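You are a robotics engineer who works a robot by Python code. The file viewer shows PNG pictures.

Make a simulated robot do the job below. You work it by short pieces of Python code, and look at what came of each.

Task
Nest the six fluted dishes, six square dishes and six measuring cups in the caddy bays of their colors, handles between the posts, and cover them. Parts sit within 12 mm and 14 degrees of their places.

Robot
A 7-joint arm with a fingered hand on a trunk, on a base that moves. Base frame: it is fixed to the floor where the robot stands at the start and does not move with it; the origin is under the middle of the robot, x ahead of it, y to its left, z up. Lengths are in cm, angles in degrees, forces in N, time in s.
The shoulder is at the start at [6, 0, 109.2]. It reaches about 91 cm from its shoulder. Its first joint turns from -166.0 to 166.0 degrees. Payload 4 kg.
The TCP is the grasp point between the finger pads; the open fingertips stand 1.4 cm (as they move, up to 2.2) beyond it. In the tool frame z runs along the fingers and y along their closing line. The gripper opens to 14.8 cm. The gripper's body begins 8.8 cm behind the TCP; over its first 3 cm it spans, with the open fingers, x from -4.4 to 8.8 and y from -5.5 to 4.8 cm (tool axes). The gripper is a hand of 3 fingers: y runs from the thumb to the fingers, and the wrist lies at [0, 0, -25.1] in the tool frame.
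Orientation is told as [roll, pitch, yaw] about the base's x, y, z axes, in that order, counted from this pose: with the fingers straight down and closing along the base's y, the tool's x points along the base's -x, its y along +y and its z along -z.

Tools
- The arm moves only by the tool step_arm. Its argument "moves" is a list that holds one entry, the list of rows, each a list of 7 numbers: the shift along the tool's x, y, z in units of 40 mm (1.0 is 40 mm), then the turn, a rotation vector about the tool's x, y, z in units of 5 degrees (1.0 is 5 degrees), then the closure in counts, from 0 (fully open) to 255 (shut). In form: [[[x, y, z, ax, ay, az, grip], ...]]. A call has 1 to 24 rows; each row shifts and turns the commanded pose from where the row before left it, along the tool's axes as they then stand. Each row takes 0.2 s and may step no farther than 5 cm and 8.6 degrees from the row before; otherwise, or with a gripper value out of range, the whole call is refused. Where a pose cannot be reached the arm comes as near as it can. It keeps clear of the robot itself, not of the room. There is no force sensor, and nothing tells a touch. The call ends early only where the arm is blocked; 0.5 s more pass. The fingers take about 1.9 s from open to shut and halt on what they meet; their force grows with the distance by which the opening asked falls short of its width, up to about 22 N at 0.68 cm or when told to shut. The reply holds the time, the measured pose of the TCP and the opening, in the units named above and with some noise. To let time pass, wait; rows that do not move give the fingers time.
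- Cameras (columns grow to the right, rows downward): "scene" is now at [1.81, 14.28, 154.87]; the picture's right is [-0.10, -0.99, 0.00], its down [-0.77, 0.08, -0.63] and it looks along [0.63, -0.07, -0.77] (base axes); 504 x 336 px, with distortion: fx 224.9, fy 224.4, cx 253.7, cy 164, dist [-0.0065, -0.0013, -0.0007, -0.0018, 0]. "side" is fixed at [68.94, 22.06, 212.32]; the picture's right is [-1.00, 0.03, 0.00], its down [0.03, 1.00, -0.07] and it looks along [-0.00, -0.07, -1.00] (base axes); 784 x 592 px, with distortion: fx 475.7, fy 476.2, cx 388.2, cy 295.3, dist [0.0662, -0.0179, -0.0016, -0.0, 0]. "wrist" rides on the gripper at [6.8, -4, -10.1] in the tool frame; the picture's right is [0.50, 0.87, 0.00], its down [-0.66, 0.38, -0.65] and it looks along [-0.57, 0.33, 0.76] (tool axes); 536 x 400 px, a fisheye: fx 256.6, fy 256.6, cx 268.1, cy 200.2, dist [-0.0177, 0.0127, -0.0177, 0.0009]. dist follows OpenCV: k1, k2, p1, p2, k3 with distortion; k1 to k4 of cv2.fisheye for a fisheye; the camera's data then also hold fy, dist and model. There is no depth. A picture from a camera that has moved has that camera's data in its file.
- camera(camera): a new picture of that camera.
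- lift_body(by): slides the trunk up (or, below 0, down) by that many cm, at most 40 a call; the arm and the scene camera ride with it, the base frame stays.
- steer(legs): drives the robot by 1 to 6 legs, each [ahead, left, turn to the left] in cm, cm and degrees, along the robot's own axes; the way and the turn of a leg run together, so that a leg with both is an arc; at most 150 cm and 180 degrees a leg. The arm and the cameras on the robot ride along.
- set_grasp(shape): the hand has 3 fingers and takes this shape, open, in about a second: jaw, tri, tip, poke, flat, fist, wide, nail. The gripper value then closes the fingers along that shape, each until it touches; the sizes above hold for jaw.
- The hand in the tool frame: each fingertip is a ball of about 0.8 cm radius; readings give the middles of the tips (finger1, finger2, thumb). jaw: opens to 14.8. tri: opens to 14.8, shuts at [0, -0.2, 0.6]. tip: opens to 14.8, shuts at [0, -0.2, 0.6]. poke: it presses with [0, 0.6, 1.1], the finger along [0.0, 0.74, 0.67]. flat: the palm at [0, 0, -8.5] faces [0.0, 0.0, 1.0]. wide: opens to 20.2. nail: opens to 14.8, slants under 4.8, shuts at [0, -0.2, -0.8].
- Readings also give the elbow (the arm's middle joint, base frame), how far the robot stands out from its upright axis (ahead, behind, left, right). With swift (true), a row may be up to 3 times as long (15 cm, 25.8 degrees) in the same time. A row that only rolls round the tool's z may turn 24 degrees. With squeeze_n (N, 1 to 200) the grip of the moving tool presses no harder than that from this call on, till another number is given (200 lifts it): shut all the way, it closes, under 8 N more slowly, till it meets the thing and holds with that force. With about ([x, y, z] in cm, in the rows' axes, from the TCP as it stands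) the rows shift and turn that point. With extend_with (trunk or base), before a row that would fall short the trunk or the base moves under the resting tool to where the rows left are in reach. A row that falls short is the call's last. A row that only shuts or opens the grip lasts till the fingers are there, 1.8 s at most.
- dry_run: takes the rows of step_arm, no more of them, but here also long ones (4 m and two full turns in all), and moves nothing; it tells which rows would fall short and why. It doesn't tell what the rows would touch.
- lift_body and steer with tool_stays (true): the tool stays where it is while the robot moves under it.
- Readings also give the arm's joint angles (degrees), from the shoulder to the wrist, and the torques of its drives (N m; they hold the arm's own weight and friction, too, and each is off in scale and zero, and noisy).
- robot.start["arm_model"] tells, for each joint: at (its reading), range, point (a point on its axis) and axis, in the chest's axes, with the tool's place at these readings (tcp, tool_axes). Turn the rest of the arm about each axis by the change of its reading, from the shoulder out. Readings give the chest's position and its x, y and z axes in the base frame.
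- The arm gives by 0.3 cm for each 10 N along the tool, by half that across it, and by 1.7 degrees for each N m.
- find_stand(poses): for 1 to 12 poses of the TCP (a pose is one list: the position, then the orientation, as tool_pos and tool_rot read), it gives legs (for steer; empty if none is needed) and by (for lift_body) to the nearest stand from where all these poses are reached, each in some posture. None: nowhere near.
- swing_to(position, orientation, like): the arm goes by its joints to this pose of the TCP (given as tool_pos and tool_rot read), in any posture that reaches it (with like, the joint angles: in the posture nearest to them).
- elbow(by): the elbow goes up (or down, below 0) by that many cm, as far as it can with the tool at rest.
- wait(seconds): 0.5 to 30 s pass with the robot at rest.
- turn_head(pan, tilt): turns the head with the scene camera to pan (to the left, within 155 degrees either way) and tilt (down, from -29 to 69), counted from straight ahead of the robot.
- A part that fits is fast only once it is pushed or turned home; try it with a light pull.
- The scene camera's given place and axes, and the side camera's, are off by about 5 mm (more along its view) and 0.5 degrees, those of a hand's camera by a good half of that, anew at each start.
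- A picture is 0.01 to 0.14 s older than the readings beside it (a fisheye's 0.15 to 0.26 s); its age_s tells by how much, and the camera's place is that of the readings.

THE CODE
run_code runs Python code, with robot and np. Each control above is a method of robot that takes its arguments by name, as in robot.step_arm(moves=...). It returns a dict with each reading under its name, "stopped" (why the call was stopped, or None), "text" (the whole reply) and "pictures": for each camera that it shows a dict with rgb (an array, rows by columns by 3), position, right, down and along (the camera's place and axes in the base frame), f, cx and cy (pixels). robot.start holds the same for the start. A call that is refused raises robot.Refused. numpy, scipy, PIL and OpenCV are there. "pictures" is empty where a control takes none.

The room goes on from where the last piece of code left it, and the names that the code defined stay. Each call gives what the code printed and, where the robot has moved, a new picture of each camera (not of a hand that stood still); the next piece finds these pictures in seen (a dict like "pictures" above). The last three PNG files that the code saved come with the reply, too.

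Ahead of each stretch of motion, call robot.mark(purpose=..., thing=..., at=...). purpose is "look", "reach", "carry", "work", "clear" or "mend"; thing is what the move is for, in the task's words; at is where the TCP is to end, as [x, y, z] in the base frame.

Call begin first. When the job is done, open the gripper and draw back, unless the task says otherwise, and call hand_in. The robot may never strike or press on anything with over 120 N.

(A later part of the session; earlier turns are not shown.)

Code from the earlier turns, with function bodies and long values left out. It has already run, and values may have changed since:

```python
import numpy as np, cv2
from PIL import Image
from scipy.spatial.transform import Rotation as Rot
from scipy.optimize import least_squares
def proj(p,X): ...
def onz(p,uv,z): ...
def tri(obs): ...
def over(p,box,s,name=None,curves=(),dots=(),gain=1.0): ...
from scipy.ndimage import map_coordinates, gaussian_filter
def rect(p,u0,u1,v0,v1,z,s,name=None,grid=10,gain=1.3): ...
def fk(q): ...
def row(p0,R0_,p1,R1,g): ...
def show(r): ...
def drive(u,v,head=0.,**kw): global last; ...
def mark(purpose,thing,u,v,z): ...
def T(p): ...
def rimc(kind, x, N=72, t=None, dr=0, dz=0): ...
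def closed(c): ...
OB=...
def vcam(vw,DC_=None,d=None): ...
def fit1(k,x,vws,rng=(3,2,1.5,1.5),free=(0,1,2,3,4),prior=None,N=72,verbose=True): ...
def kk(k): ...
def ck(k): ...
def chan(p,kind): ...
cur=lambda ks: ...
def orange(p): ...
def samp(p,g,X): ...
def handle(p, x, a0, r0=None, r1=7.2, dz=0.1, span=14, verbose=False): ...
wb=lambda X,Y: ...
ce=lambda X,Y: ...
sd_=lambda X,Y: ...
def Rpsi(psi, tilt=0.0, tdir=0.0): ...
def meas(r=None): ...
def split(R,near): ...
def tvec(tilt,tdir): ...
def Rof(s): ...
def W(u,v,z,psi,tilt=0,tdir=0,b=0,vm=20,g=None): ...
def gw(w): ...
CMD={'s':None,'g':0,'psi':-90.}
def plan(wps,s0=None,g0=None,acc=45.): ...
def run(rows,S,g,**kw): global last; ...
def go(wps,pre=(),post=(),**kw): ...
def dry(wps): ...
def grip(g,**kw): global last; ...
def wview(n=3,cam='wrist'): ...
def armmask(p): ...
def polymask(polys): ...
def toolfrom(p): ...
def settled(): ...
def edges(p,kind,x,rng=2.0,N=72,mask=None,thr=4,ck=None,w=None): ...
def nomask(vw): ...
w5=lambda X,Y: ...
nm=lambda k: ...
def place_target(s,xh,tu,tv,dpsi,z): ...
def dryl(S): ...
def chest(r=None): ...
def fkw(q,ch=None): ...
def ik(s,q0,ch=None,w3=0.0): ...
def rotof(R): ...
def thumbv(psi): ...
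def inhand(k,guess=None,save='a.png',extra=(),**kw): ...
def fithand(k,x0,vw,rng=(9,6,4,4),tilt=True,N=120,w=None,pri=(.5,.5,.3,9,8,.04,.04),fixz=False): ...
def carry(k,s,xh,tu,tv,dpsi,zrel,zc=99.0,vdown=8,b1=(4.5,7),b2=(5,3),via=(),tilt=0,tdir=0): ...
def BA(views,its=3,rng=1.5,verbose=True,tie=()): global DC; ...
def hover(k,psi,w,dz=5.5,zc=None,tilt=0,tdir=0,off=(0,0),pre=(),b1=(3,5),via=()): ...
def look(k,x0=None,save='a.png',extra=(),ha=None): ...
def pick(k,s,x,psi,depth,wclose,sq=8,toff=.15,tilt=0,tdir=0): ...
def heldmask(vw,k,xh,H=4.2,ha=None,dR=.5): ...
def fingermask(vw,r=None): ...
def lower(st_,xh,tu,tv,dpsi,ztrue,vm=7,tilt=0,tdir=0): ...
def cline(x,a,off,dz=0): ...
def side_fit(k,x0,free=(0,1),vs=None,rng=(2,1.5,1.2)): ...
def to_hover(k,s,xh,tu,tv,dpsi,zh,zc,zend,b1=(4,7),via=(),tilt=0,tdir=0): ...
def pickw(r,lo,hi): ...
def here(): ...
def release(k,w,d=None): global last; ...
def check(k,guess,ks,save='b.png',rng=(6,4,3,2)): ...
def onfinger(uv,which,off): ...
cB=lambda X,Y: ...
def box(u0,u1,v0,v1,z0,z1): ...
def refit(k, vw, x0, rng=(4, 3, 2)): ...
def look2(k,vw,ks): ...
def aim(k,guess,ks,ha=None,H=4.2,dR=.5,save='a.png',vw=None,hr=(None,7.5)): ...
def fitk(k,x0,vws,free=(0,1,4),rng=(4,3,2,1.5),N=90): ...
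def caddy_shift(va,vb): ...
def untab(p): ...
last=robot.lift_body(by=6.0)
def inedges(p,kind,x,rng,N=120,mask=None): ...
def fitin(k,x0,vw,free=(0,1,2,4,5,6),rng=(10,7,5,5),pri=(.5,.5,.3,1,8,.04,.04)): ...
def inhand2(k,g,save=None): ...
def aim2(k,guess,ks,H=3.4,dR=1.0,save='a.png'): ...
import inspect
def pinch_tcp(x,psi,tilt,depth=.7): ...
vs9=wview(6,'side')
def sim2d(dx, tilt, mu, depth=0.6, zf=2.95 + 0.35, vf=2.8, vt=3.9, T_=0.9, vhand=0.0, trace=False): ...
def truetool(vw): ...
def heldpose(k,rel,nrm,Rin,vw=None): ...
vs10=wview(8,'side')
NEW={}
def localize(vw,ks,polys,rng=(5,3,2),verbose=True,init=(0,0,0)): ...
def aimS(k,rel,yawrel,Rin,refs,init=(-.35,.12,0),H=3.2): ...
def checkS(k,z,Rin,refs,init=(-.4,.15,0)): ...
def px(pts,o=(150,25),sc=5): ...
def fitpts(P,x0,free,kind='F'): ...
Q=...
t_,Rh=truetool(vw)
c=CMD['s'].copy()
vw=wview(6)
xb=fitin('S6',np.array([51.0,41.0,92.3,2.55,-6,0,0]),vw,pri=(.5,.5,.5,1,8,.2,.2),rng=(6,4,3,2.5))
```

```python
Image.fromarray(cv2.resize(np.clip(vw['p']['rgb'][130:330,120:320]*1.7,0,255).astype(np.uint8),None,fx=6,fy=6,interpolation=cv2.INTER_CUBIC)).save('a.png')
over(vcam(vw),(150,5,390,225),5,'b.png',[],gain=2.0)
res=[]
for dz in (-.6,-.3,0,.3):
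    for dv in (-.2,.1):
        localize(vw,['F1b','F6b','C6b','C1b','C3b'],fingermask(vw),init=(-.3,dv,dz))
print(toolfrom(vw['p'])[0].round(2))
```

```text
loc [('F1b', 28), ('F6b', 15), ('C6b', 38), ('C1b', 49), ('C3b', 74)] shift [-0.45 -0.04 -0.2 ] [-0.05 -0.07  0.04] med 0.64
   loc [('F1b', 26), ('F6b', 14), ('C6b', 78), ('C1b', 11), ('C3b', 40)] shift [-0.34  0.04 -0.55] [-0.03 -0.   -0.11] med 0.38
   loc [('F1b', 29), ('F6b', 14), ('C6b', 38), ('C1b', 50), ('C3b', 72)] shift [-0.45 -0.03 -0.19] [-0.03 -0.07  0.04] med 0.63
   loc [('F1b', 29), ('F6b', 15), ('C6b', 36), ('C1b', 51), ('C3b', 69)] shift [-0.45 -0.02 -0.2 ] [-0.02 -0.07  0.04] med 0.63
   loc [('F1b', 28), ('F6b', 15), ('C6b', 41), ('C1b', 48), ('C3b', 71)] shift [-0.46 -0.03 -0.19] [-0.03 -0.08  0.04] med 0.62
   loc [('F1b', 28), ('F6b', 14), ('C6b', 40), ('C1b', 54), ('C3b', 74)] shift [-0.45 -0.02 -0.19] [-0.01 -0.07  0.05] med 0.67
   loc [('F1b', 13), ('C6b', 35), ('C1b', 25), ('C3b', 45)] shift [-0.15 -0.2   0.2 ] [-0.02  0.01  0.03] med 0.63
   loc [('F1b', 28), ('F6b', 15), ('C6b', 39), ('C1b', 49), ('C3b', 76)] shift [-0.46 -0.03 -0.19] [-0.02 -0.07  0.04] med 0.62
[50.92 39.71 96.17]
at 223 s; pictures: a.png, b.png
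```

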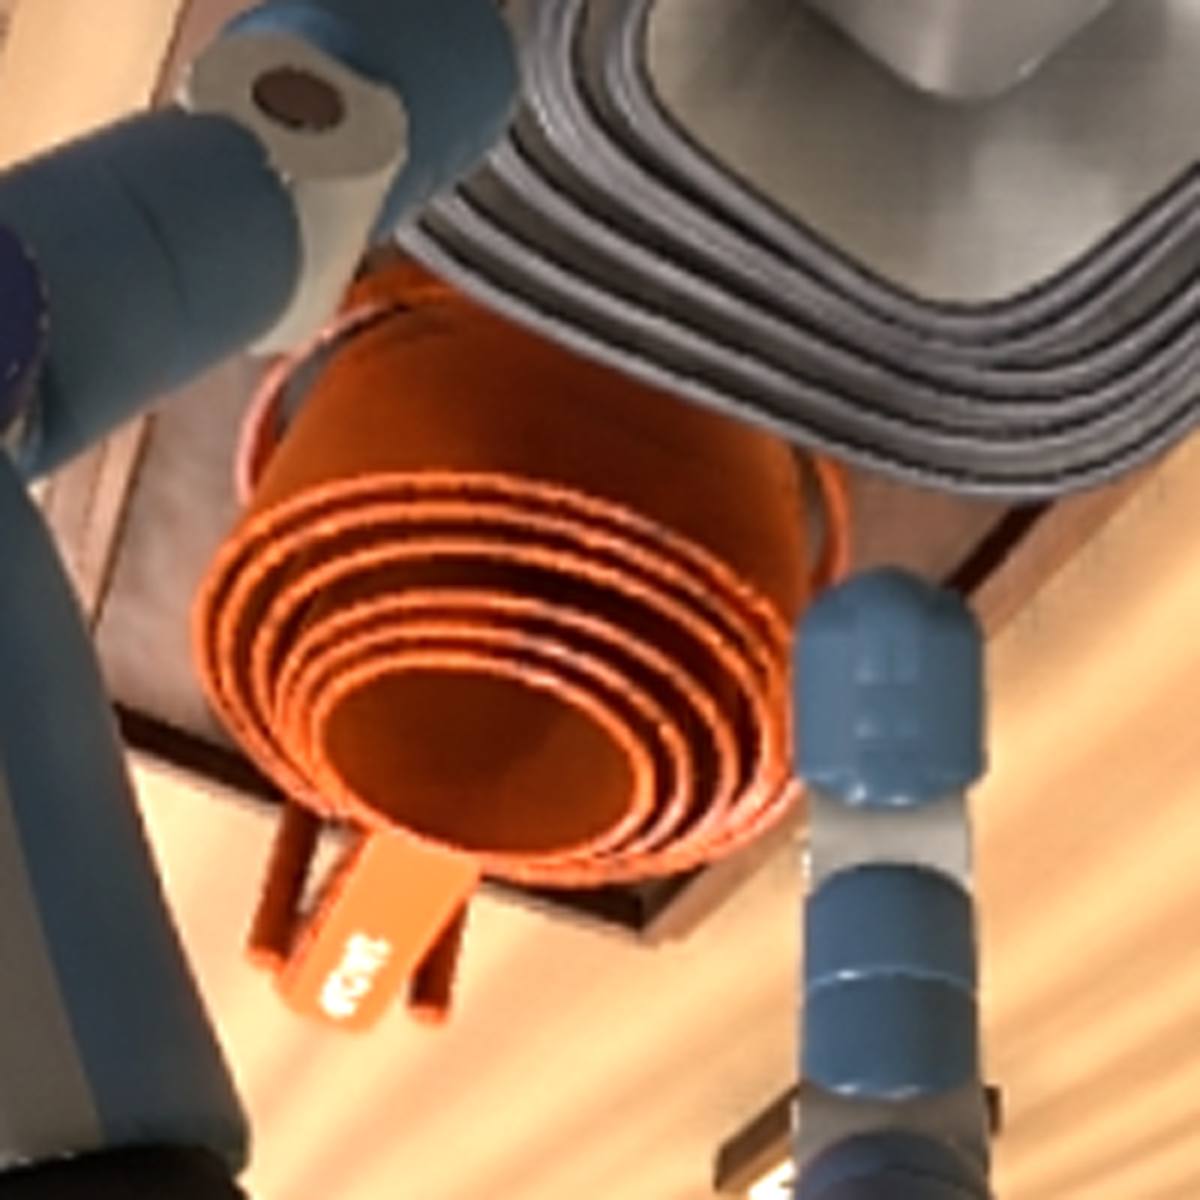

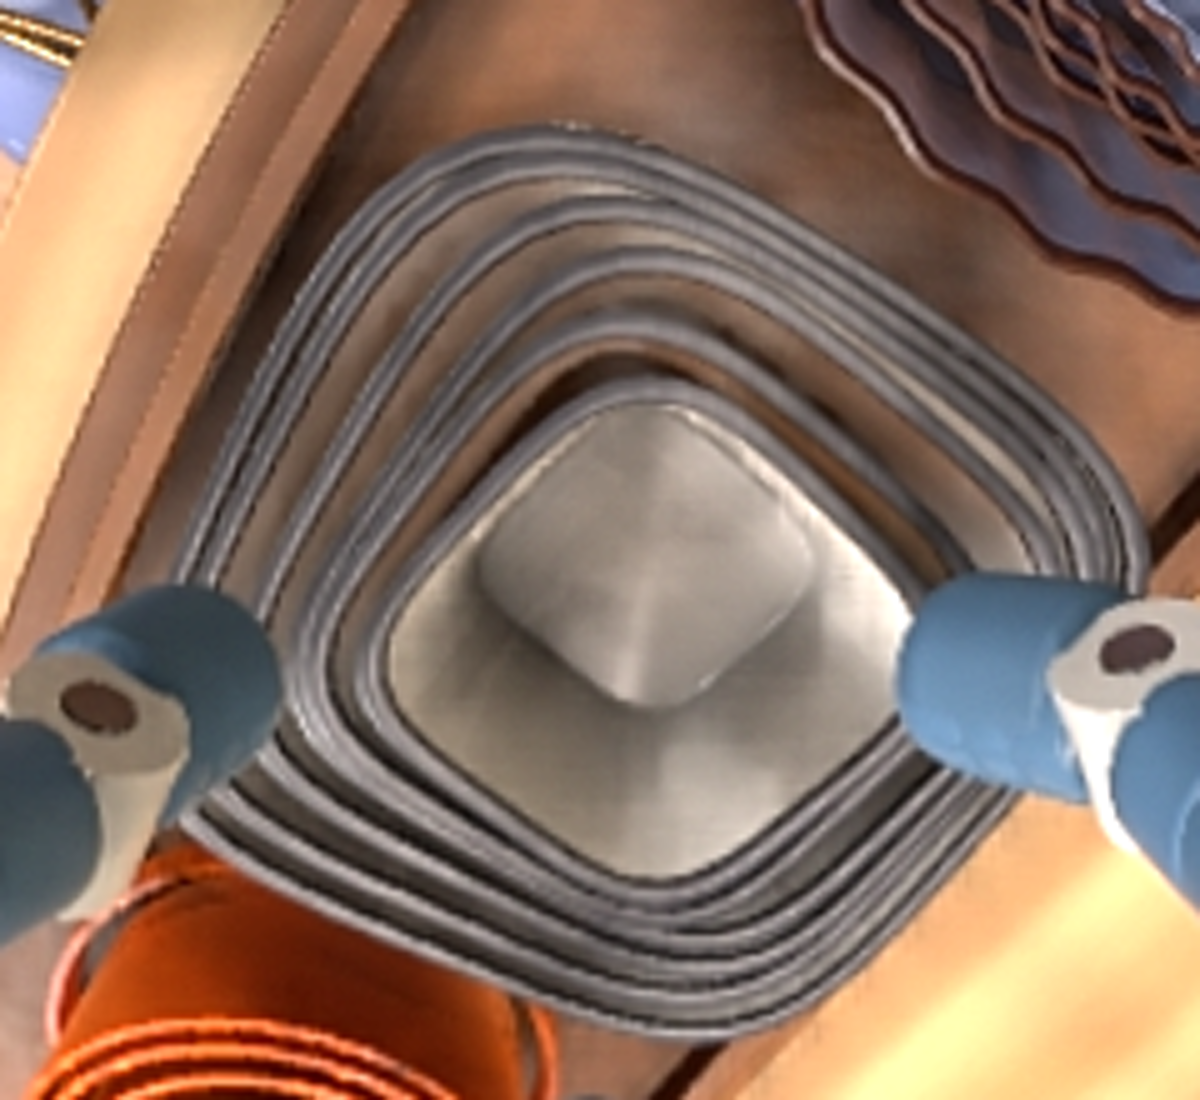

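```python
localize(vw,['F1b','F6b','C6b','C1b','C3b'],fingermask(vw),init=(-.3,.1,-.6))
c=vcam(vw); o=(150,5)
Q={'S1b':px([(185,575),(240,430),(300,305),(380,200),(470,145),(560,135),(660,155),(780,215),(900,290),(1010,370),(1095,445),(1137,540),(200,840),(330,905),(480,975),(620,1020),(720,1030),(820,985),(920,890),(1000,810)],o),
'S2b':px([(205,580),(265,430),(325,310),(400,215),(480,172),(570,163),(670,185),(790,245),(900,318),(1000,390),(1080,465),(1108,560),(225,805),(350,875),(490,945),(620,993),(720,1003),(810,965),(900,880),(975,800)],o),
'S3b':px([(268,605),(330,470),(400,350),(480,260),(560,212),(650,208),(750,250),(860,325),(960,400),(1050,480),(1080,560),(270,770),(380,850),(500,915),(620,965),(720,972),(800,935),(880,860),(950,785)],o),
'S4b':px([(300,640),(360,520),(430,410),(510,320),(590,268),(670,257),(760,295),(860,365),(950,440),(1025,520),(300,730),(380,810),(490,875),(600,928),(700,942),(790,905),(860,840),(930,770)],o),
'S5b':px([(320,640),(380,540),(460,440),(540,360),(620,323),(710,345),(800,410),(890,490),(960,570),(325,725),(400,795),(500,860),(600,910),(690,915),(780,865),(850,805)],o)}
for k,P in Q.items():
    for free in ([0,1,4],[0,1,2,4],[0,1,2,4,5,6]):
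        x0=OB[k].copy(); x0[4]=-3
        x,r=fitpts(P,x0,free,'S'); print(k,free,x.round(2),round(r,2))
        if free==[0,1,2,4]: NEW[k]=x
xb=fitin('S6',np.array([50.6,41.1,92.3,2.55,-10,0,0]),vw,pri=(.5,.5,.5,1,8,.2,.2),rng=(4,3,2.5))
over(c,(150,5,390,225),5,'a.png',[closed(rimc('S',NEW[k])) for k in Q]+[(closed(rimc('S',xb)),(255,255,0))],gain=2.0)
cad=[box(42.85,59.2,16.55,62.0,86.85,87.65)] if False else []
over(c,(60,0,476,330),2.8,'b.png',cur(['F1b','F6b','C6b','C1b','C3b'])+[np.array([[u,v,z] for v in np.linspace(17,62,60)]) for u,z in [(42.85,87.65),(59.2,87.65),(44.05,88.4),(58.0,88.4)]],gain=1.6)
```

```text
loc [('F1b', 26), ('F6b', 14), ('C6b', 78), ('C1b', 11), ('C3b', 40)] shift [-0.34  0.04 -0.55] [-0.03 -0.   -0.11] med 0.38
S1b [0, 1, 4] [50.76 40.59 91.27  5.52  1.62  0.    0.  ] 1.03
S1b [0, 1, 2, 4] [50.78 40.56 91.12  5.52  2.03  0.    0.  ] 0.7
S1b [0, 1, 2, 4, 5, 6] [50.81 40.58 91.2   5.52  1.77 -0.03  0.  ] 0.54
S2b [0, 1, 4] [50.57 40.89 91.51  4.94  2.43  0.    0.  ] 0.94
S2b [0, 1, 2, 4] [50.55 40.92 91.66  4.94  2.05  0.    0.  ] 0.57
S2b [0, 1, 2, 4, 5, 6] [50.53 40.9  91.68  4.94  2.02  0.01  0.02] 0.5
S3b [0, 1, 4] [50.8  41.09 91.64  4.39 -1.55  0.    0.  ] 1.16
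S3b [0, 1, 2, 4] [50.79 41.11 91.73  4.39 -1.79  0.    0.  ] 1.08
S3b [0, 1, 2, 4, 5, 6] [50.84 41.14 91.62  4.39 -1.55 -0.04 -0.06] 0.59
S4b [0, 1, 4] [50.81 41.24 91.92  3.81 -4.26  0.    0.  ] 1.52
S4b [0, 1, 2, 4] [50.78 41.29 92.09  3.81 -4.59  0.    0.  ] 1.34
S4b [0, 1, 2, 4, 5, 6] [50.85 41.32 92.01  3.81 -4.59 -0.08 -0.07] 0.48
S5b [0, 1, 4] [50.66 40.99 92.05  3.31 -7.97  0.    0.  ] 0.67
S5b [0, 1, 2, 4] [50.64 41.01 92.13  3.31 -8.14  0.    0.  ] 0.6
S5b [0, 1, 2, 4, 5, 6] [50.66 41.03 92.14  3.31 -8.23 -0.04 -0.02] 0.3
S6 inner fit [ 50.63  41.13  92.37   2.55 -10.48   0.03  -0.  ] n 101 med 0.05
at 223 s; pictures: a.png, b.png
```

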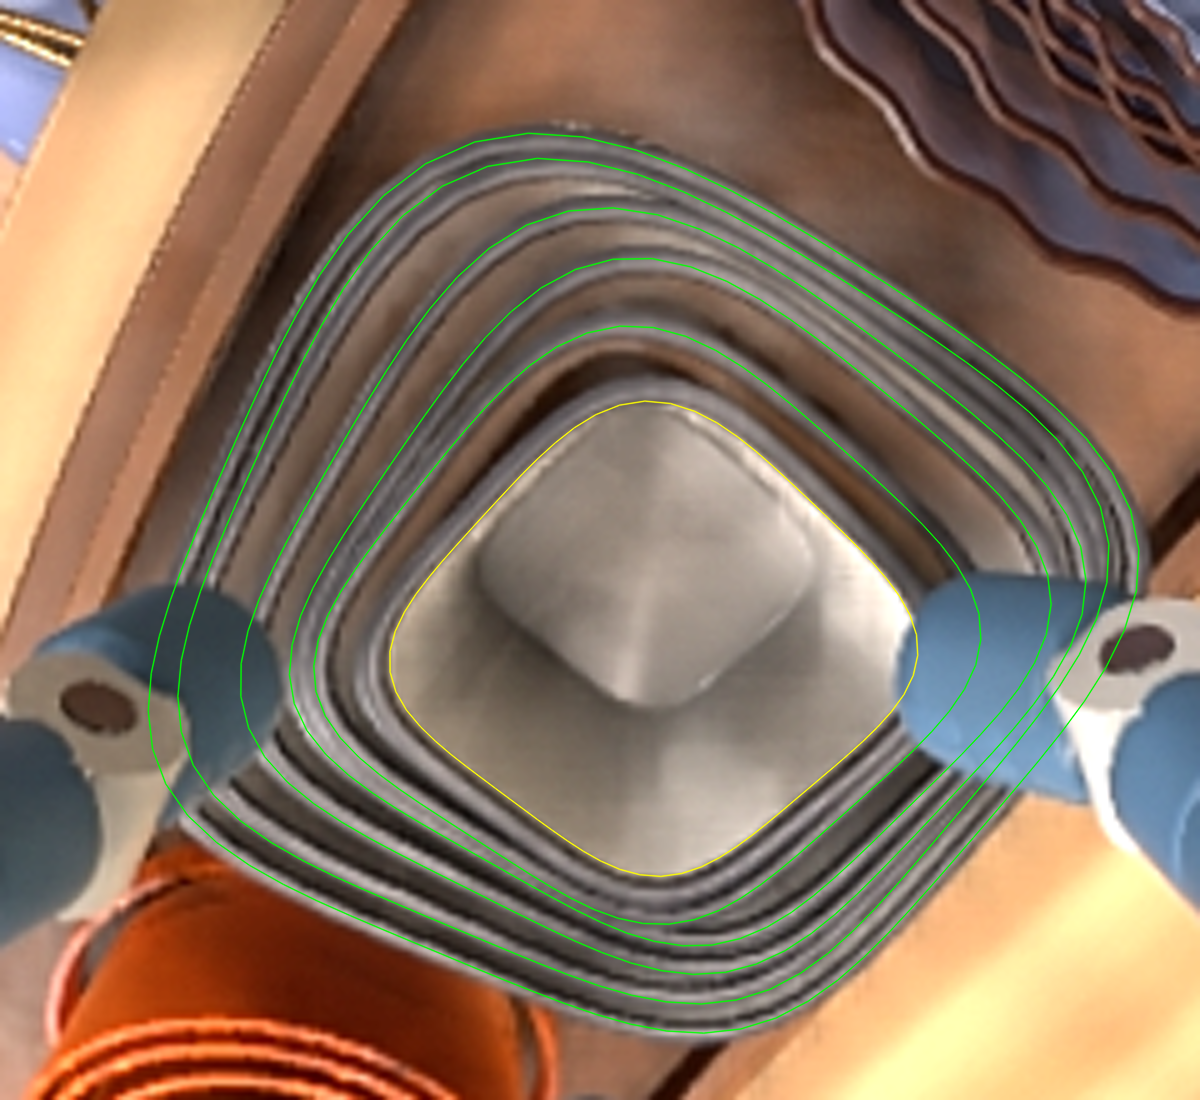

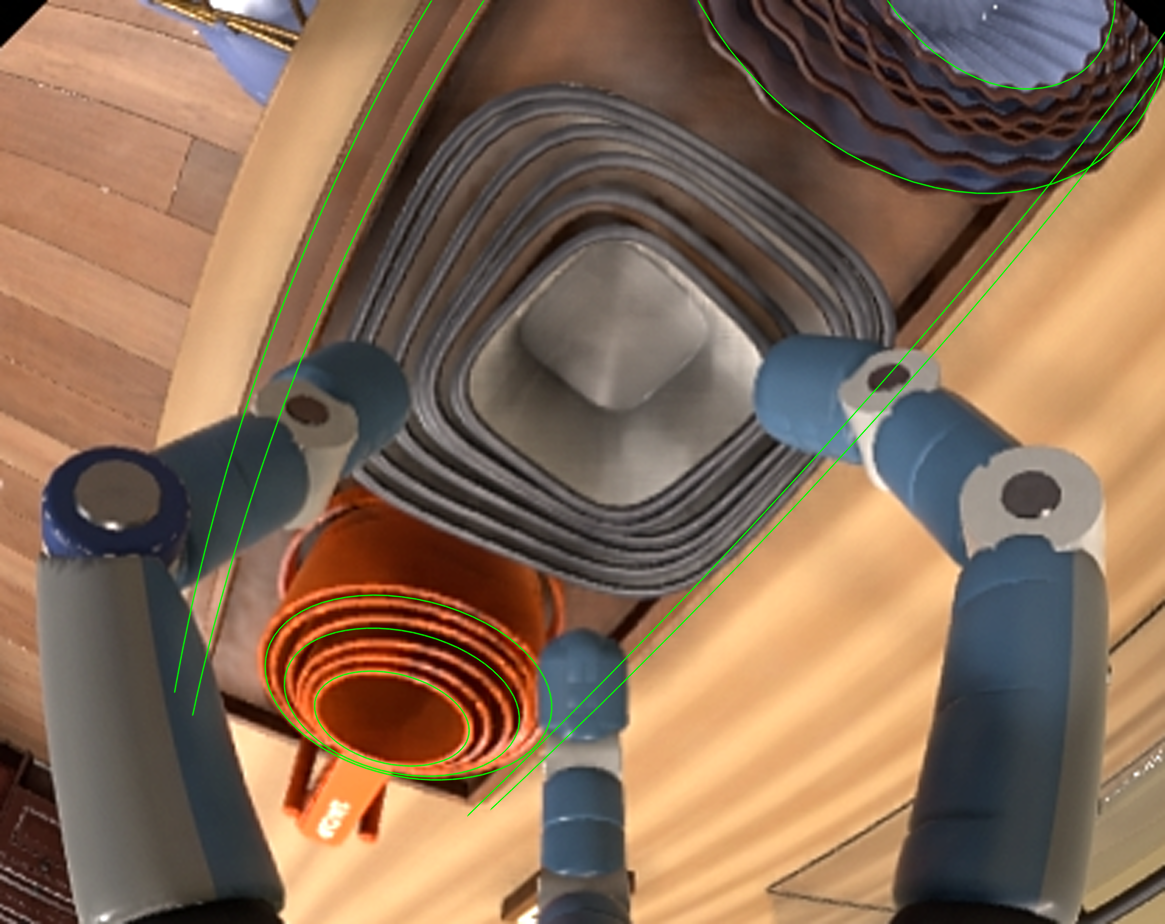

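```python
for k in Q: OB[k]=NEW[k][:5].copy()
OB['S6b']=np.r_[xb[:3],2.72,xb[4]]
vwS=vw
c9=vcam(vs9)
rect(untab(c9),39,63,13,66,87.65,22,'a.png',grid=0,gain=1.9)
def linefit(c,p0,p1,z,rng=.5,N=60,sign=None,skip=None):
    # strongest edge across a line on height z; returns offsets along its normal
    p0,p1=np.array(p0,float),np.array(p1,float); d=(p1-p0)/np.linalg.norm(p1-p0); n=np.array([-d[1],d[0]])
    ts=np.linspace(0,1,N); ss=np.arange(-rng-.3,rng+.301,.02)
    P=p0+ts[:,None,None]*(p1-p0)+ss[None,:,None]*n; uv=proj(c,np.dstack([P,np.full(P.shape[:2],z)]))
    g=np.log(c['rgbf'].mean(2)+10); pr=map_coordinates(g,[uv[...,1],uv[...,0]],order=3,mode='nearest')
    from scipy.ndimage import uniform_filter1d
    pr=uniform_filter1d(pr,7,axis=0); gr=pr[:,16:]-pr[:,:-16]; sc=np.abs(gr) if sign is None else gr*sign
    off=ss[8:-8][sc.argmax(1)]; L=ts*np.linalg.norm(p1-p0)
    s_=least_squares(lambda y:y[0]+y[1]*(L-L.mean())-off,[np.median(off),0],loss='cauchy',f_scale=.04)
    return (p0+p1)/2+n*s_.x[0],np.degrees(np.arctan2(d[1],d[0])+s_.x[1]),np.median(np.abs(s_.fun))
for nm_,p0,p1,sg in [('near',(42.85,18),(42.85,60),-1),('far',(59.2,18),(59.2,60),-1),('right',(44,16.55),(58,16.55),-1),('left',(44,62),(58,62),1)]:
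    for vs in (vs9,vs10):
        print(nm_,[np.round(a,2) for a in linefit(vcam(vs),p0,p1,87.65,sign={'near':1,'far':-1,'right':-1,'left':1}[nm_])])
```

```text
near [array([42.74, 39.  ]), np.float64(90.12), np.float64(0.01)]
near [array([42.74, 39.  ]), np.float64(90.12), np.float64(0.01)]
far [array([59.37, 39.  ]), np.float64(90.27), np.float64(0.01)]
far [array([59.37, 39.  ]), np.float64(90.25), np.float64(0.01)]
right [array([51.  , 16.62]), np.float64(-0.01), np.float64(0.01)]
right [array([51.  , 16.62]), np.float64(-0.01), np.float64(0.01)]
left [array([51.  , 62.23]), np.float64(0.45), np.float64(0.02)]
left [array([51.  , 62.21]), np.float64(0.02), np.float64(0.03)]
at 223 s; pictures: a.png
```

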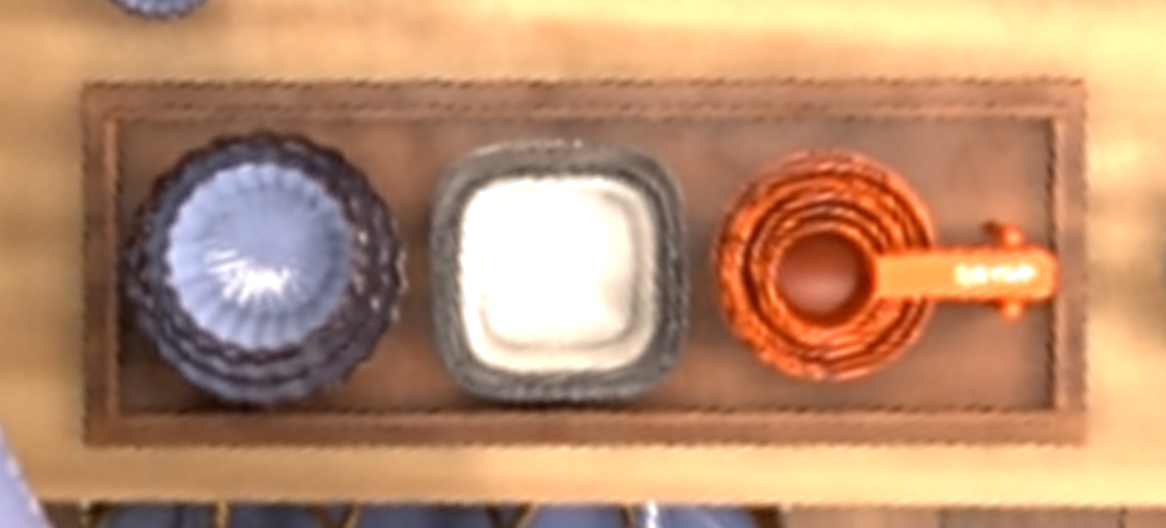

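```python
vs14=wview(10,'side'); c9=vcam(vs14)
rect(untab(c9),77,101,9,63,93.3,22,'a.png',grid=0,gain=1.7)
vsc=wview(8,'scene'); cs=vcam(vsc)
over(cs,(230,100,370,175),9,'b.png',[],gain=1.7)
print(c9['position'],cs['position'])
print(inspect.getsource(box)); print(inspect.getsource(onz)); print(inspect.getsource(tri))
```

```text
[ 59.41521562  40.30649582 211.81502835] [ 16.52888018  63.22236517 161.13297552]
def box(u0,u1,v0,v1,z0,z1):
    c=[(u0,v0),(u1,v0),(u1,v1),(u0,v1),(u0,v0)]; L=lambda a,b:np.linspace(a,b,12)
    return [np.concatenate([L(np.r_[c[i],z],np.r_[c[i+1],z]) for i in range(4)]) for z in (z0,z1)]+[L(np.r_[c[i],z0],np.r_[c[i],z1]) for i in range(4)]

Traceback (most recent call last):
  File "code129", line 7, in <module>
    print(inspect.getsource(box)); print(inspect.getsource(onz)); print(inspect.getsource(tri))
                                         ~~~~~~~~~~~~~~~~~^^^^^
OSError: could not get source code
at 223 s; pictures: a.png, b.png
```

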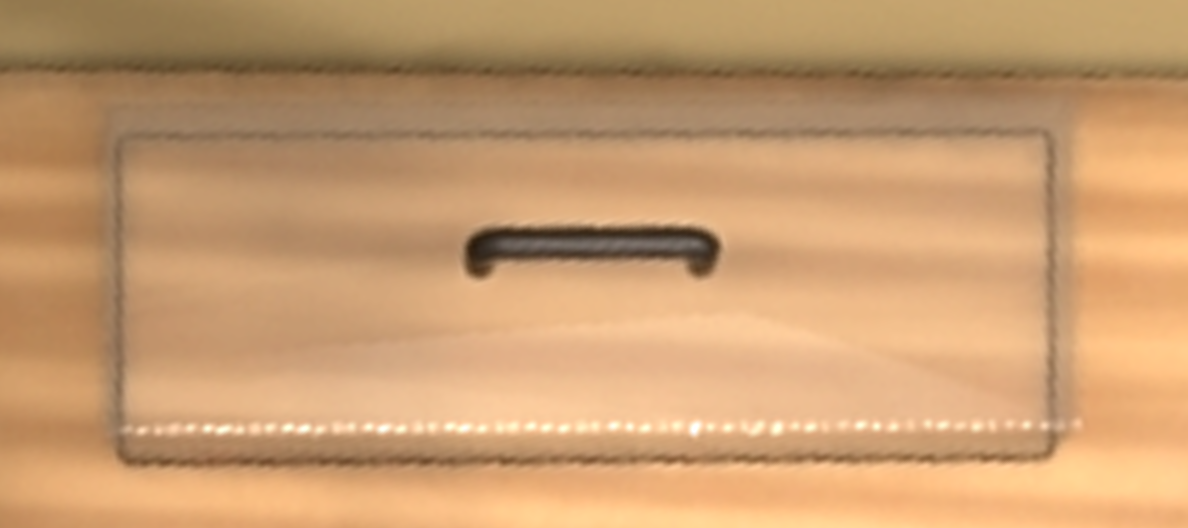

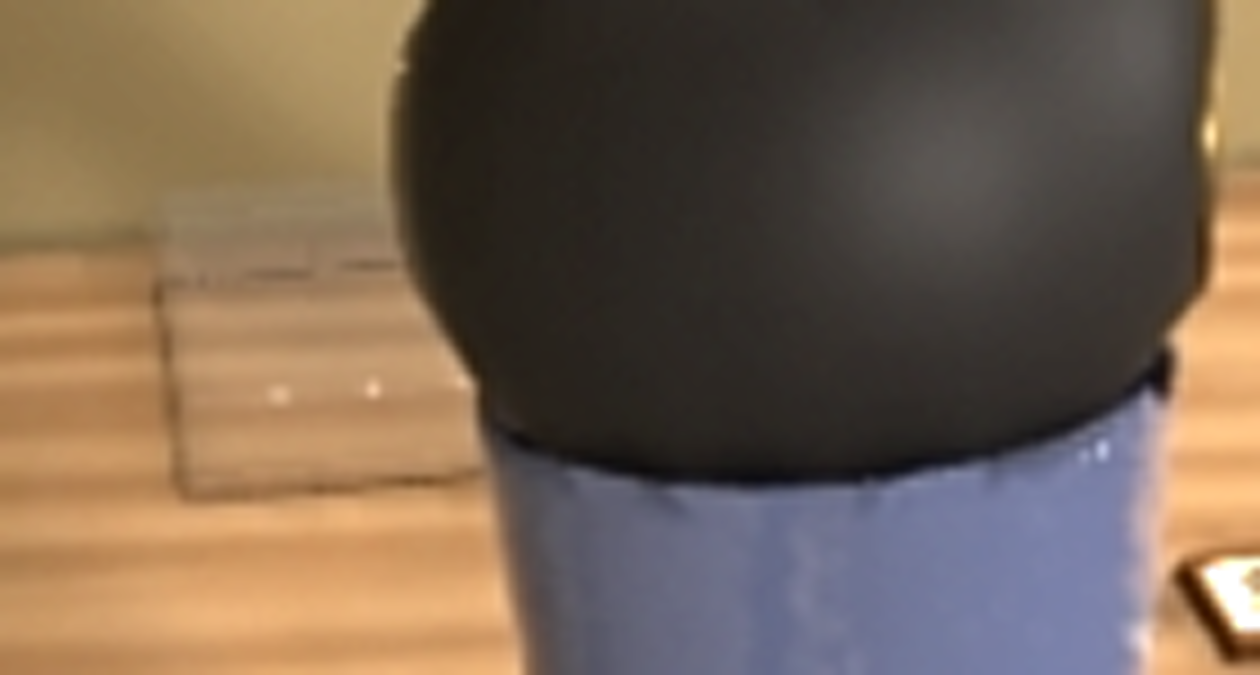

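```python
from scipy.ndimage import uniform_filter1d
def ridgefit(c,p0,p1,z,rng=.5,N=60,sign=-1,w=.3):
    p0,p1=np.array(p0,float),np.array(p1,float); d=(p1-p0)/np.linalg.norm(p1-p0); n=np.array([-d[1],d[0]])
    k=int(round(w/.02)); ts=np.linspace(0,1,N); ss=np.arange(-rng-k*.02,rng+k*.02+.001,.02)
    P=p0+ts[:,None,None]*(p1-p0)+ss[None,:,None]*n; uv=proj(c,np.dstack([P,np.full(P.shape[:2],z)]))
    g=np.log(c['rgbf'].mean(2)+10); pr=uniform_filter1d(map_coordinates(g,[uv[...,1],uv[...,0]],order=3,mode='nearest'),7,axis=0)
    sc=sign*(2*pr[:,k:-k]-pr[:,2*k:]-pr[:,:-2*k]); off=ss[k:-k][sc.argmax(1)]; L=ts*np.linalg.norm(p1-p0)
    s_=least_squares(lambda y:y[0]+y[1]*(L-L.mean())-off,[np.median(off),0],loss='cauchy',f_scale=.04)
    return ((p0+p1)/2+n*s_.x[0]).round(2),round(float(np.degrees(np.arctan2(d[1],d[0])+s_.x[1])),2),round(float(np.median(np.abs(s_.fun))),3)
for n_,p0,p1 in [('near',(81.2,15),(81.2,57)),('far',(96.8,15),(96.8,57)),('right',(82.5,13.8),(95.5,13.8)),('left',(82.5,58.4),(95.5,58.4))]:
    print(n_,ridgefit(c9,p0,p1,86.85))
for z in (96.2,96.7):
    print(z,linefit(c9,(88.4,33),(88.4,39),z,sign=1),linefit(c9,(89.6,33),(89.6,39),z,sign=-1))
    print(z,linefit(c9,(88.8,30.5),(89.2,30.5),z,sign=-1)[0],linefit(c9,(88.8,41.7),(89.2,41.7),z,sign=1)[0])
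TC=10; tvc=tvec(TC,0)
dryl([np.r_[60,38,101,-180,tvec(5,0)],np.r_[88.2,36.1,101.5,-180,tvc],np.r_[89.0,36.1,96.9,-180,tvc],np.r_[88.8,36.1,99,-180,tvc],np.r_[80,36.8,105,-180,tvc],np.r_[51,39.4,105,-180,tvc],np.r_[51,39.4,97.6,-180,tvc]])
dryl([np.r_[60,38,101,-180,tvec(5,0)],np.r_[88.2,36.1,101.5,-180,tvc],np.r_[89.6,36.1,96.9,-180,tvc],np.r_[89.5,36.1,98.5,-180,tvc]])
```

```text
near (array([81.22, 36.  ]), 90.32, 0.01)
far (array([96.83, 36.  ]), 90.27, 0.007)
right (array([89.  , 13.84]), 0.32, 0.013)
left (array([89.  , 58.53]), 0.26, 0.01)
96.2 (array([88.5053117, 36.       ]), np.float64(90.3430705390037), np.float64(0.0060891970903793405)) (array([89.86117743, 36.        ]), np.float64(90.34367751251825), np.float64(0.006404968847220027))
96.2 [89.         30.57248702] [89.         41.72576243]
96.7 (array([88.37907679, 36.        ]), np.float64(90.26835059572369), np.float64(0.009525969040813686)) (array([89.7268522, 36.       ]), np.float64(90.3477345726564), np.float64(0.01098881795728944))
96.7 [89.         30.61804563] [89.         41.67900954]
every row is in reach
every row is in reach
at 223 s; pictures: scene, wrist, side
```

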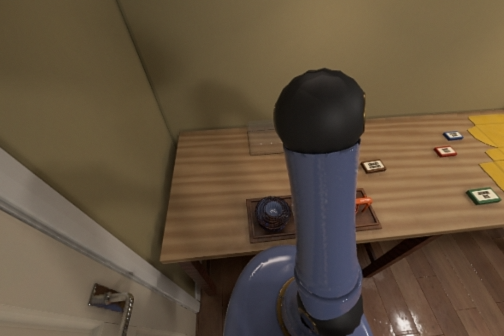

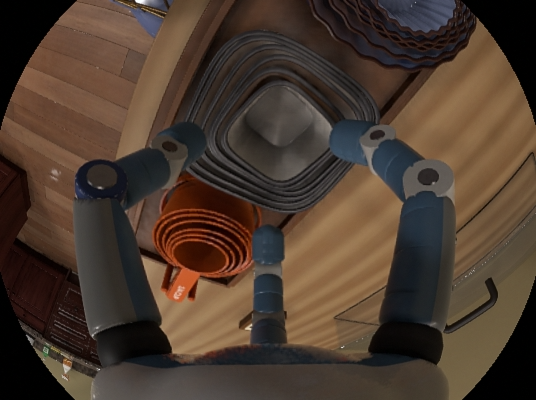

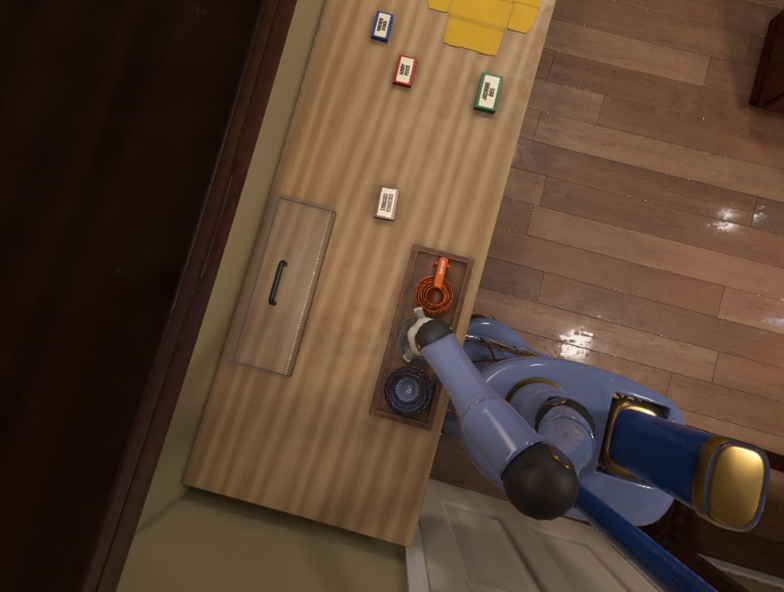

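```python
PC=-179.7; RC_=Rpsi(PC,TC,0); BAR=np.array([89.03,36.17,96.8]); relbar=np.array([0,-.46,.13])
pc=BAR-RC_@relbar; hc=pc-4.3*RC_[:,2]; print(pc.round(2),hc.round(2))
mark('reach','cover',*pc); c=here()
wps=[W(c[0]+4,c[1]-.3,97.6,c[3],b=(3,6),vm=20),W(hc[0]+.3,hc[1]-.1,hc[2]+.2,PC,TC,0,g=gw(4.6),vm=22)]
go(wps)
vw=wview(6); print(toolfrom(vw['p'])[0].round(2))
def covercurves(x):
    # x: centre u,v, foot z, yaw, slope about v (dz/du), slope dz/dv
    R=Rot.from_euler('z',x[3],degrees=True).as_matrix()@Rot.from_rotvec([x[5],-x[4],0]).as_matrix()
    cs=box(-7.8,7.8,-22.35,22.35,0,6.45)+[np.array([[0,v,9.95] for v in np.linspace(-4.5,4.5,10)])]+[np.array([[0,v,z] for z in np.linspace(6.45,9.4,5)]) for v in (-4.9,4.9)]
    return [q@R.T+x[:3] for q in cs]
XC=np.array([89.03,36.18,86.85,.3,0,0])
over(vcam(vw),(0,0,536,400),2.4,'a.png',covercurves(XC),gain=1.5)
vs15=wview(10,'side'); rect(untab(vcam(vs15)),39,63,13,66,92.3,22,'b.png',grid=0,gain=1.4)
```

```text
[89.46 36.17 97.01] [ 88.71  36.17 101.24]
t=225.8 stop: None tcp uvz [88.77 35.92] 101.45 psi -179.6 tilt 9.8 w 4.43 tips [[2.67, 1.55, 0.57], [-2.7, 1.63, 0.6], [-0.02, -3.02, 0.62]]
   q [2.2, 68.9, -40.8, 30.0, 41.1, 78.4, -22.3] elb [53.4 45.3] 124.62 base [15.32 49.49] -0.1 chest z 115.01 tq [0.06, -20.23, -2.31, -5.82, 0.08, -0.18, 0.02]
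   rows 12 err [-0.24 -0.15  0.01  0.03 -0.25  0.2 ]
[ 88.89  35.95 101.41]
at 226 s; pictures: scene, wrist, side, a.png, b.png
```

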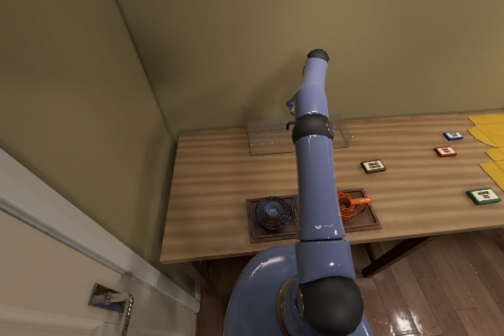

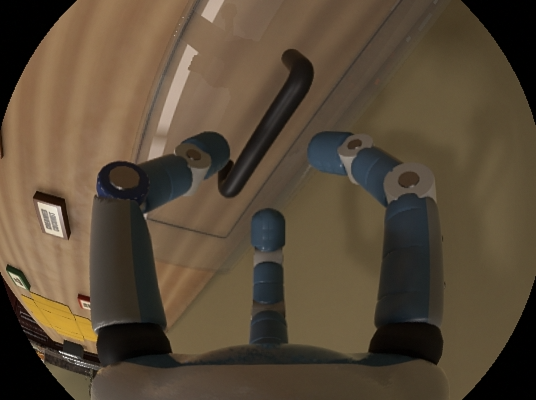

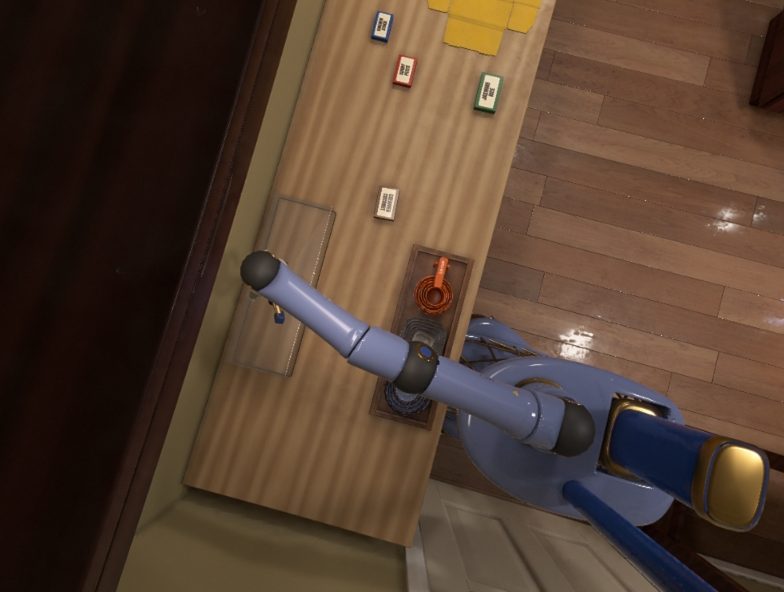

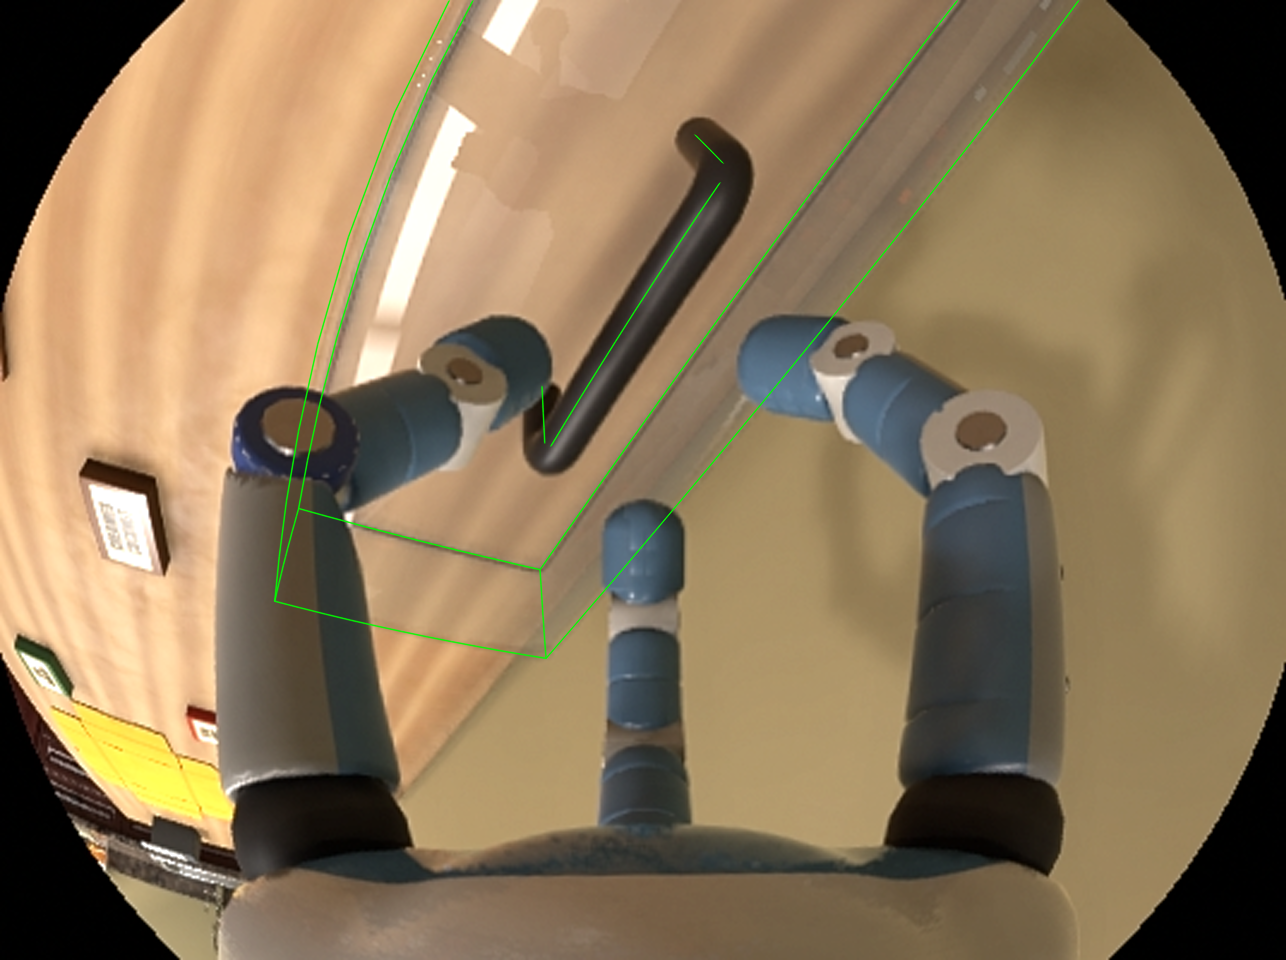

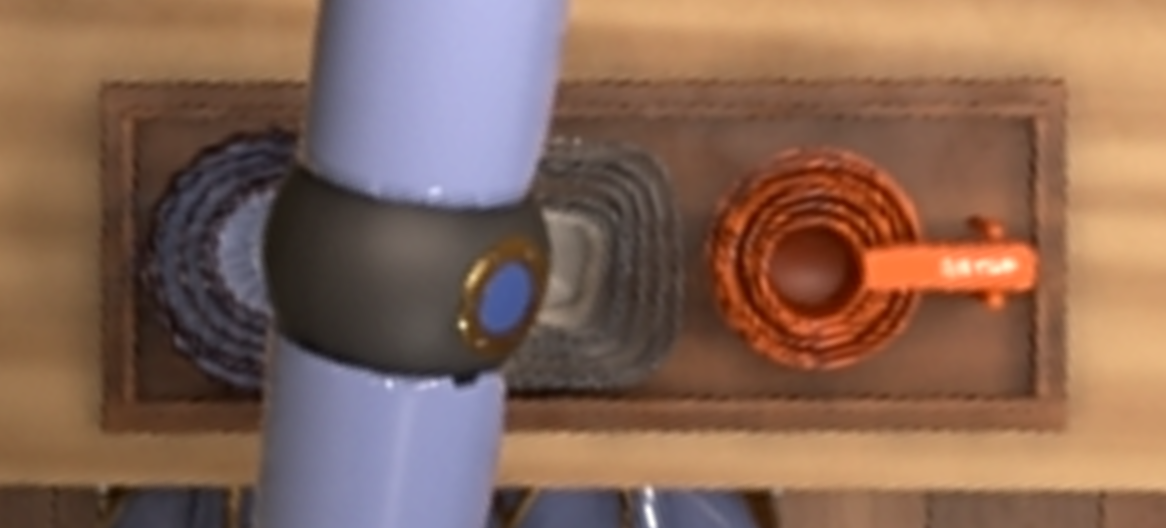

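```python
def handlepts(L=4.92,H=3.5,rc=1.0):
    a=np.linspace(0,np.pi/2,14)
    side=np.r_[np.c_[np.linspace(0,L-rc,60),np.zeros(60)],np.c_[L-rc+rc*np.sin(a),-rc+rc*np.cos(a)],np.c_[np.full(25,L),np.linspace(-rc,-H+.2,25)]]
    q=np.r_[side[::-1]*[-1,1],side]; return np.c_[np.zeros(len(q)),q]
def fithandle(vw,x0,free=(0,1,2,3,4,5),save='a.png',thr=.55,boxp=(190,20,340,220),prs=(1,1,1,3,.1,.03,.3,.3,1,.1)):
    c=vcam(vw); g=cv2.GaussianBlur(c['rgbf'].astype(np.float32),(0,0),.5); R_=g[...,0]; B_=g[...,2]
    up=4; Ru=cv2.resize(R_,None,fx=up,fy=up,interpolation=cv2.INTER_CUBIC); Bu=cv2.resize(B_,None,fx=up,fy=up,interpolation=cv2.INTER_CUBIC)
    x=np.array(x0,float)
    def P3(x): return handlepts(x[6],x[7],x[8])@(Rot.from_euler('z',x[3],degrees=True).as_matrix()@Rot.from_rotvec([x[5],-x[4],0]).as_matrix()).T+x[:3]
    def rays(uv):
        xy=cv2.fisheye.undistortPoints(uv.reshape(-1,1,2).astype(float),np.array([[c['f'],0,c['cx']],[0,c.get('fy',c['f']),c['cy']],[0,0,1.]]),np.array(c['dist'],float)).reshape(-1,2)
        d=xy[:,:1]*c['right']+xy[:,1:]*c['down']+c['along']; return d/np.linalg.norm(d,axis=1)[:,None]
    T_=thr*np.median(R_[boxp[1]:boxp[3],boxp[0]:boxp[2]])+12
    m=((Ru<T_)&(Bu<Ru*1.05)).astype(np.uint8); cs,_=cv2.findContours(m,cv2.RETR_LIST,cv2.CHAIN_APPROX_NONE); uv=np.concatenate([q[:,0] for q in cs if len(q)>150]).astype(float)[::3]
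    blue=cv2.dilate((Bu>Ru*1.15).astype(np.uint8),np.ones((21,21),np.uint8)); uv=uv[blue[uv[:,1].astype(int),uv[:,0].astype(int)]==0]; uv=(uv+.5)/up-.5
    uv=uv[(uv[:,0]>boxp[0])&(uv[:,0]<boxp[2])&(uv[:,1]>boxp[1])&(uv[:,1]<boxp[3])]; D=rays(uv)
    def res(x,D):
        Q=P3(x)-c['position']; d2=(Q**2).sum(1)[None]-(D@Q.T)**2; return np.sqrt(np.maximum(d2.min(1),0))-x[9]
    free=list(free); xi=x.copy()
    for lim in (.6,.3,.15):
        ok=np.abs(res(x,D))<lim
        def f(y):
            xx=x.copy(); xx[free]=y; return np.r_[res(xx,D[ok])/.03,((xx-xi)/np.array(prs))[free]]
        s_=least_squares(f,x[free],loss='cauchy'); x[free]=s_.x
    print('handle',x.round(3),'n',ok.sum(),'med',np.median(np.abs(res(x,D[ok]))).round(3))
    o=over(c,boxp,5,None,[P3(x)],gain=1.7)
    for q in uv[ok]: cv2.circle(o,tuple(np.round((q-boxp[:2]+.5)*5-.5).astype(int)),1,(255,0,255),-1)
    if save: Image.fromarray(o).save(save)
    return x
h0=[89.1,36.17,96.8,.3,0,0,4.92,3.5,1.0,.64]
hx=fithandle(vw,h0,free=(0,1,2,7,8,9))
hx=fithandle(vw,hx,free=(0,1,2,3,5,7,8,9))
```

```text
handle [89.055 36.149 97.274  0.3    0.     0.     4.92   3.49   1.167  0.66 ] n 425 med 0.009
handle [89.03  36.14  97.332  0.602  0.     0.012  4.92   3.425  1.156  0.658] n 424 med 0.007
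at 226 s; pictures: a.png
```

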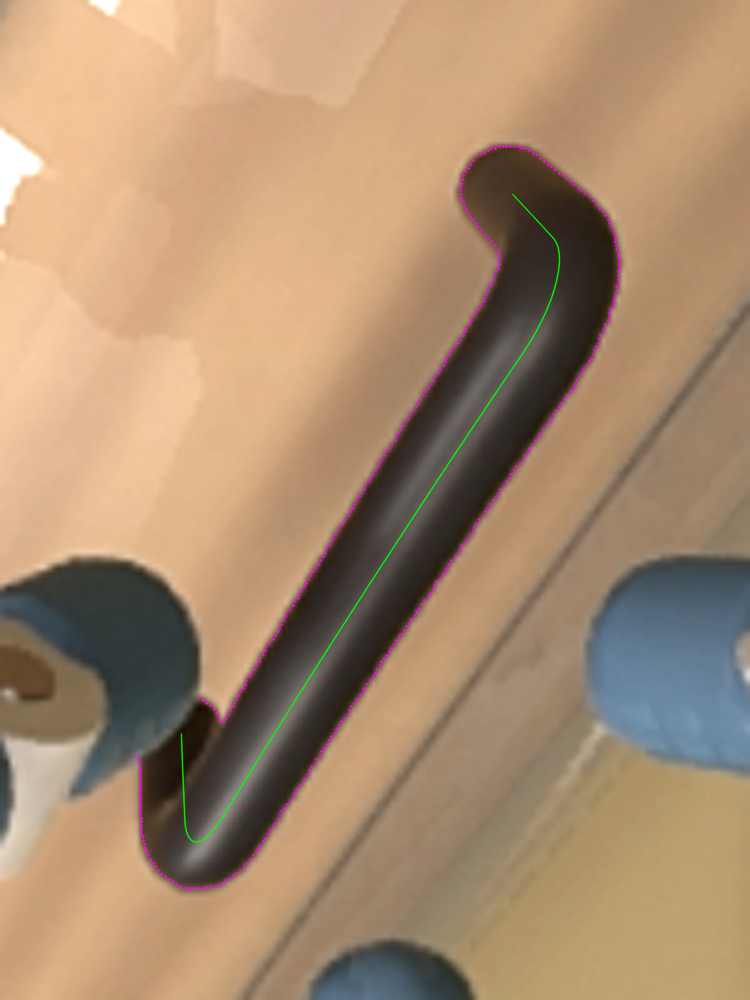

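```python
t_,Rh=truetool(vw); c=here(); d=c[:3]-t_
bar=np.array([89.05,36.15,97.28]); p=bar-RC_@relbar+d; print(c.round(2),p.round(2))
mark('reach','cover',*p)
r=go([W(*(p-2*RC_[:,2]),PC,TC,0,b=(1.5,1),vm=10),W(*p,PC,TC,0,vm=7)],post=[255],squeeze_n=200)
vw=wview(6); t_,Rh=truetool(vw); print(t_.round(2))
h1=hx.copy(); h1[:3]=t_+Rh@relbar; h1[3:6]=[.3,0,0]
h1=fithandle(vw,h1,free=(0,1,2,3,4,5),boxp=(170,20,400,290))
print('rel',(Rh.T@(h1[:3]-t_)).round(2))
```

```text
[  88.98   36.04  101.43 -179.66   -0.03   -9.98] [89.57 36.24 97.51]
t=229.4 stop: None tcp uvz [89.5  36.19] 97.58 psi -179.6 tilt 9.9 w 1.02 tips [[0.45, 0.27, 0.5], [-0.49, 0.32, 0.54], [-0.02, -1.58, 0.59]]
   q [2.2, 72.2, -39.6, 29.9, 41.1, 74.9, -21.9] elb [54.2 45.8] 123.03 base [15.32 49.49] -0.1 chest z 115.01 tq [0.33, -24.06, -2.68, -7.19, 0.14, -0.32, 0.05]
   rows 5 err [-0.07 -0.05  0.07  0.03 -0.34  0.1 ]
[89.62 36.4  97.6 ]
handle [88.984 36.246 97.661  0.41  -0.003  0.016  4.92   3.425  1.156  0.658] n 406 med 0.005
rel [-0.15 -0.62 -0.17]
at 229 s; pictures: scene, wrist, side, a.png
```

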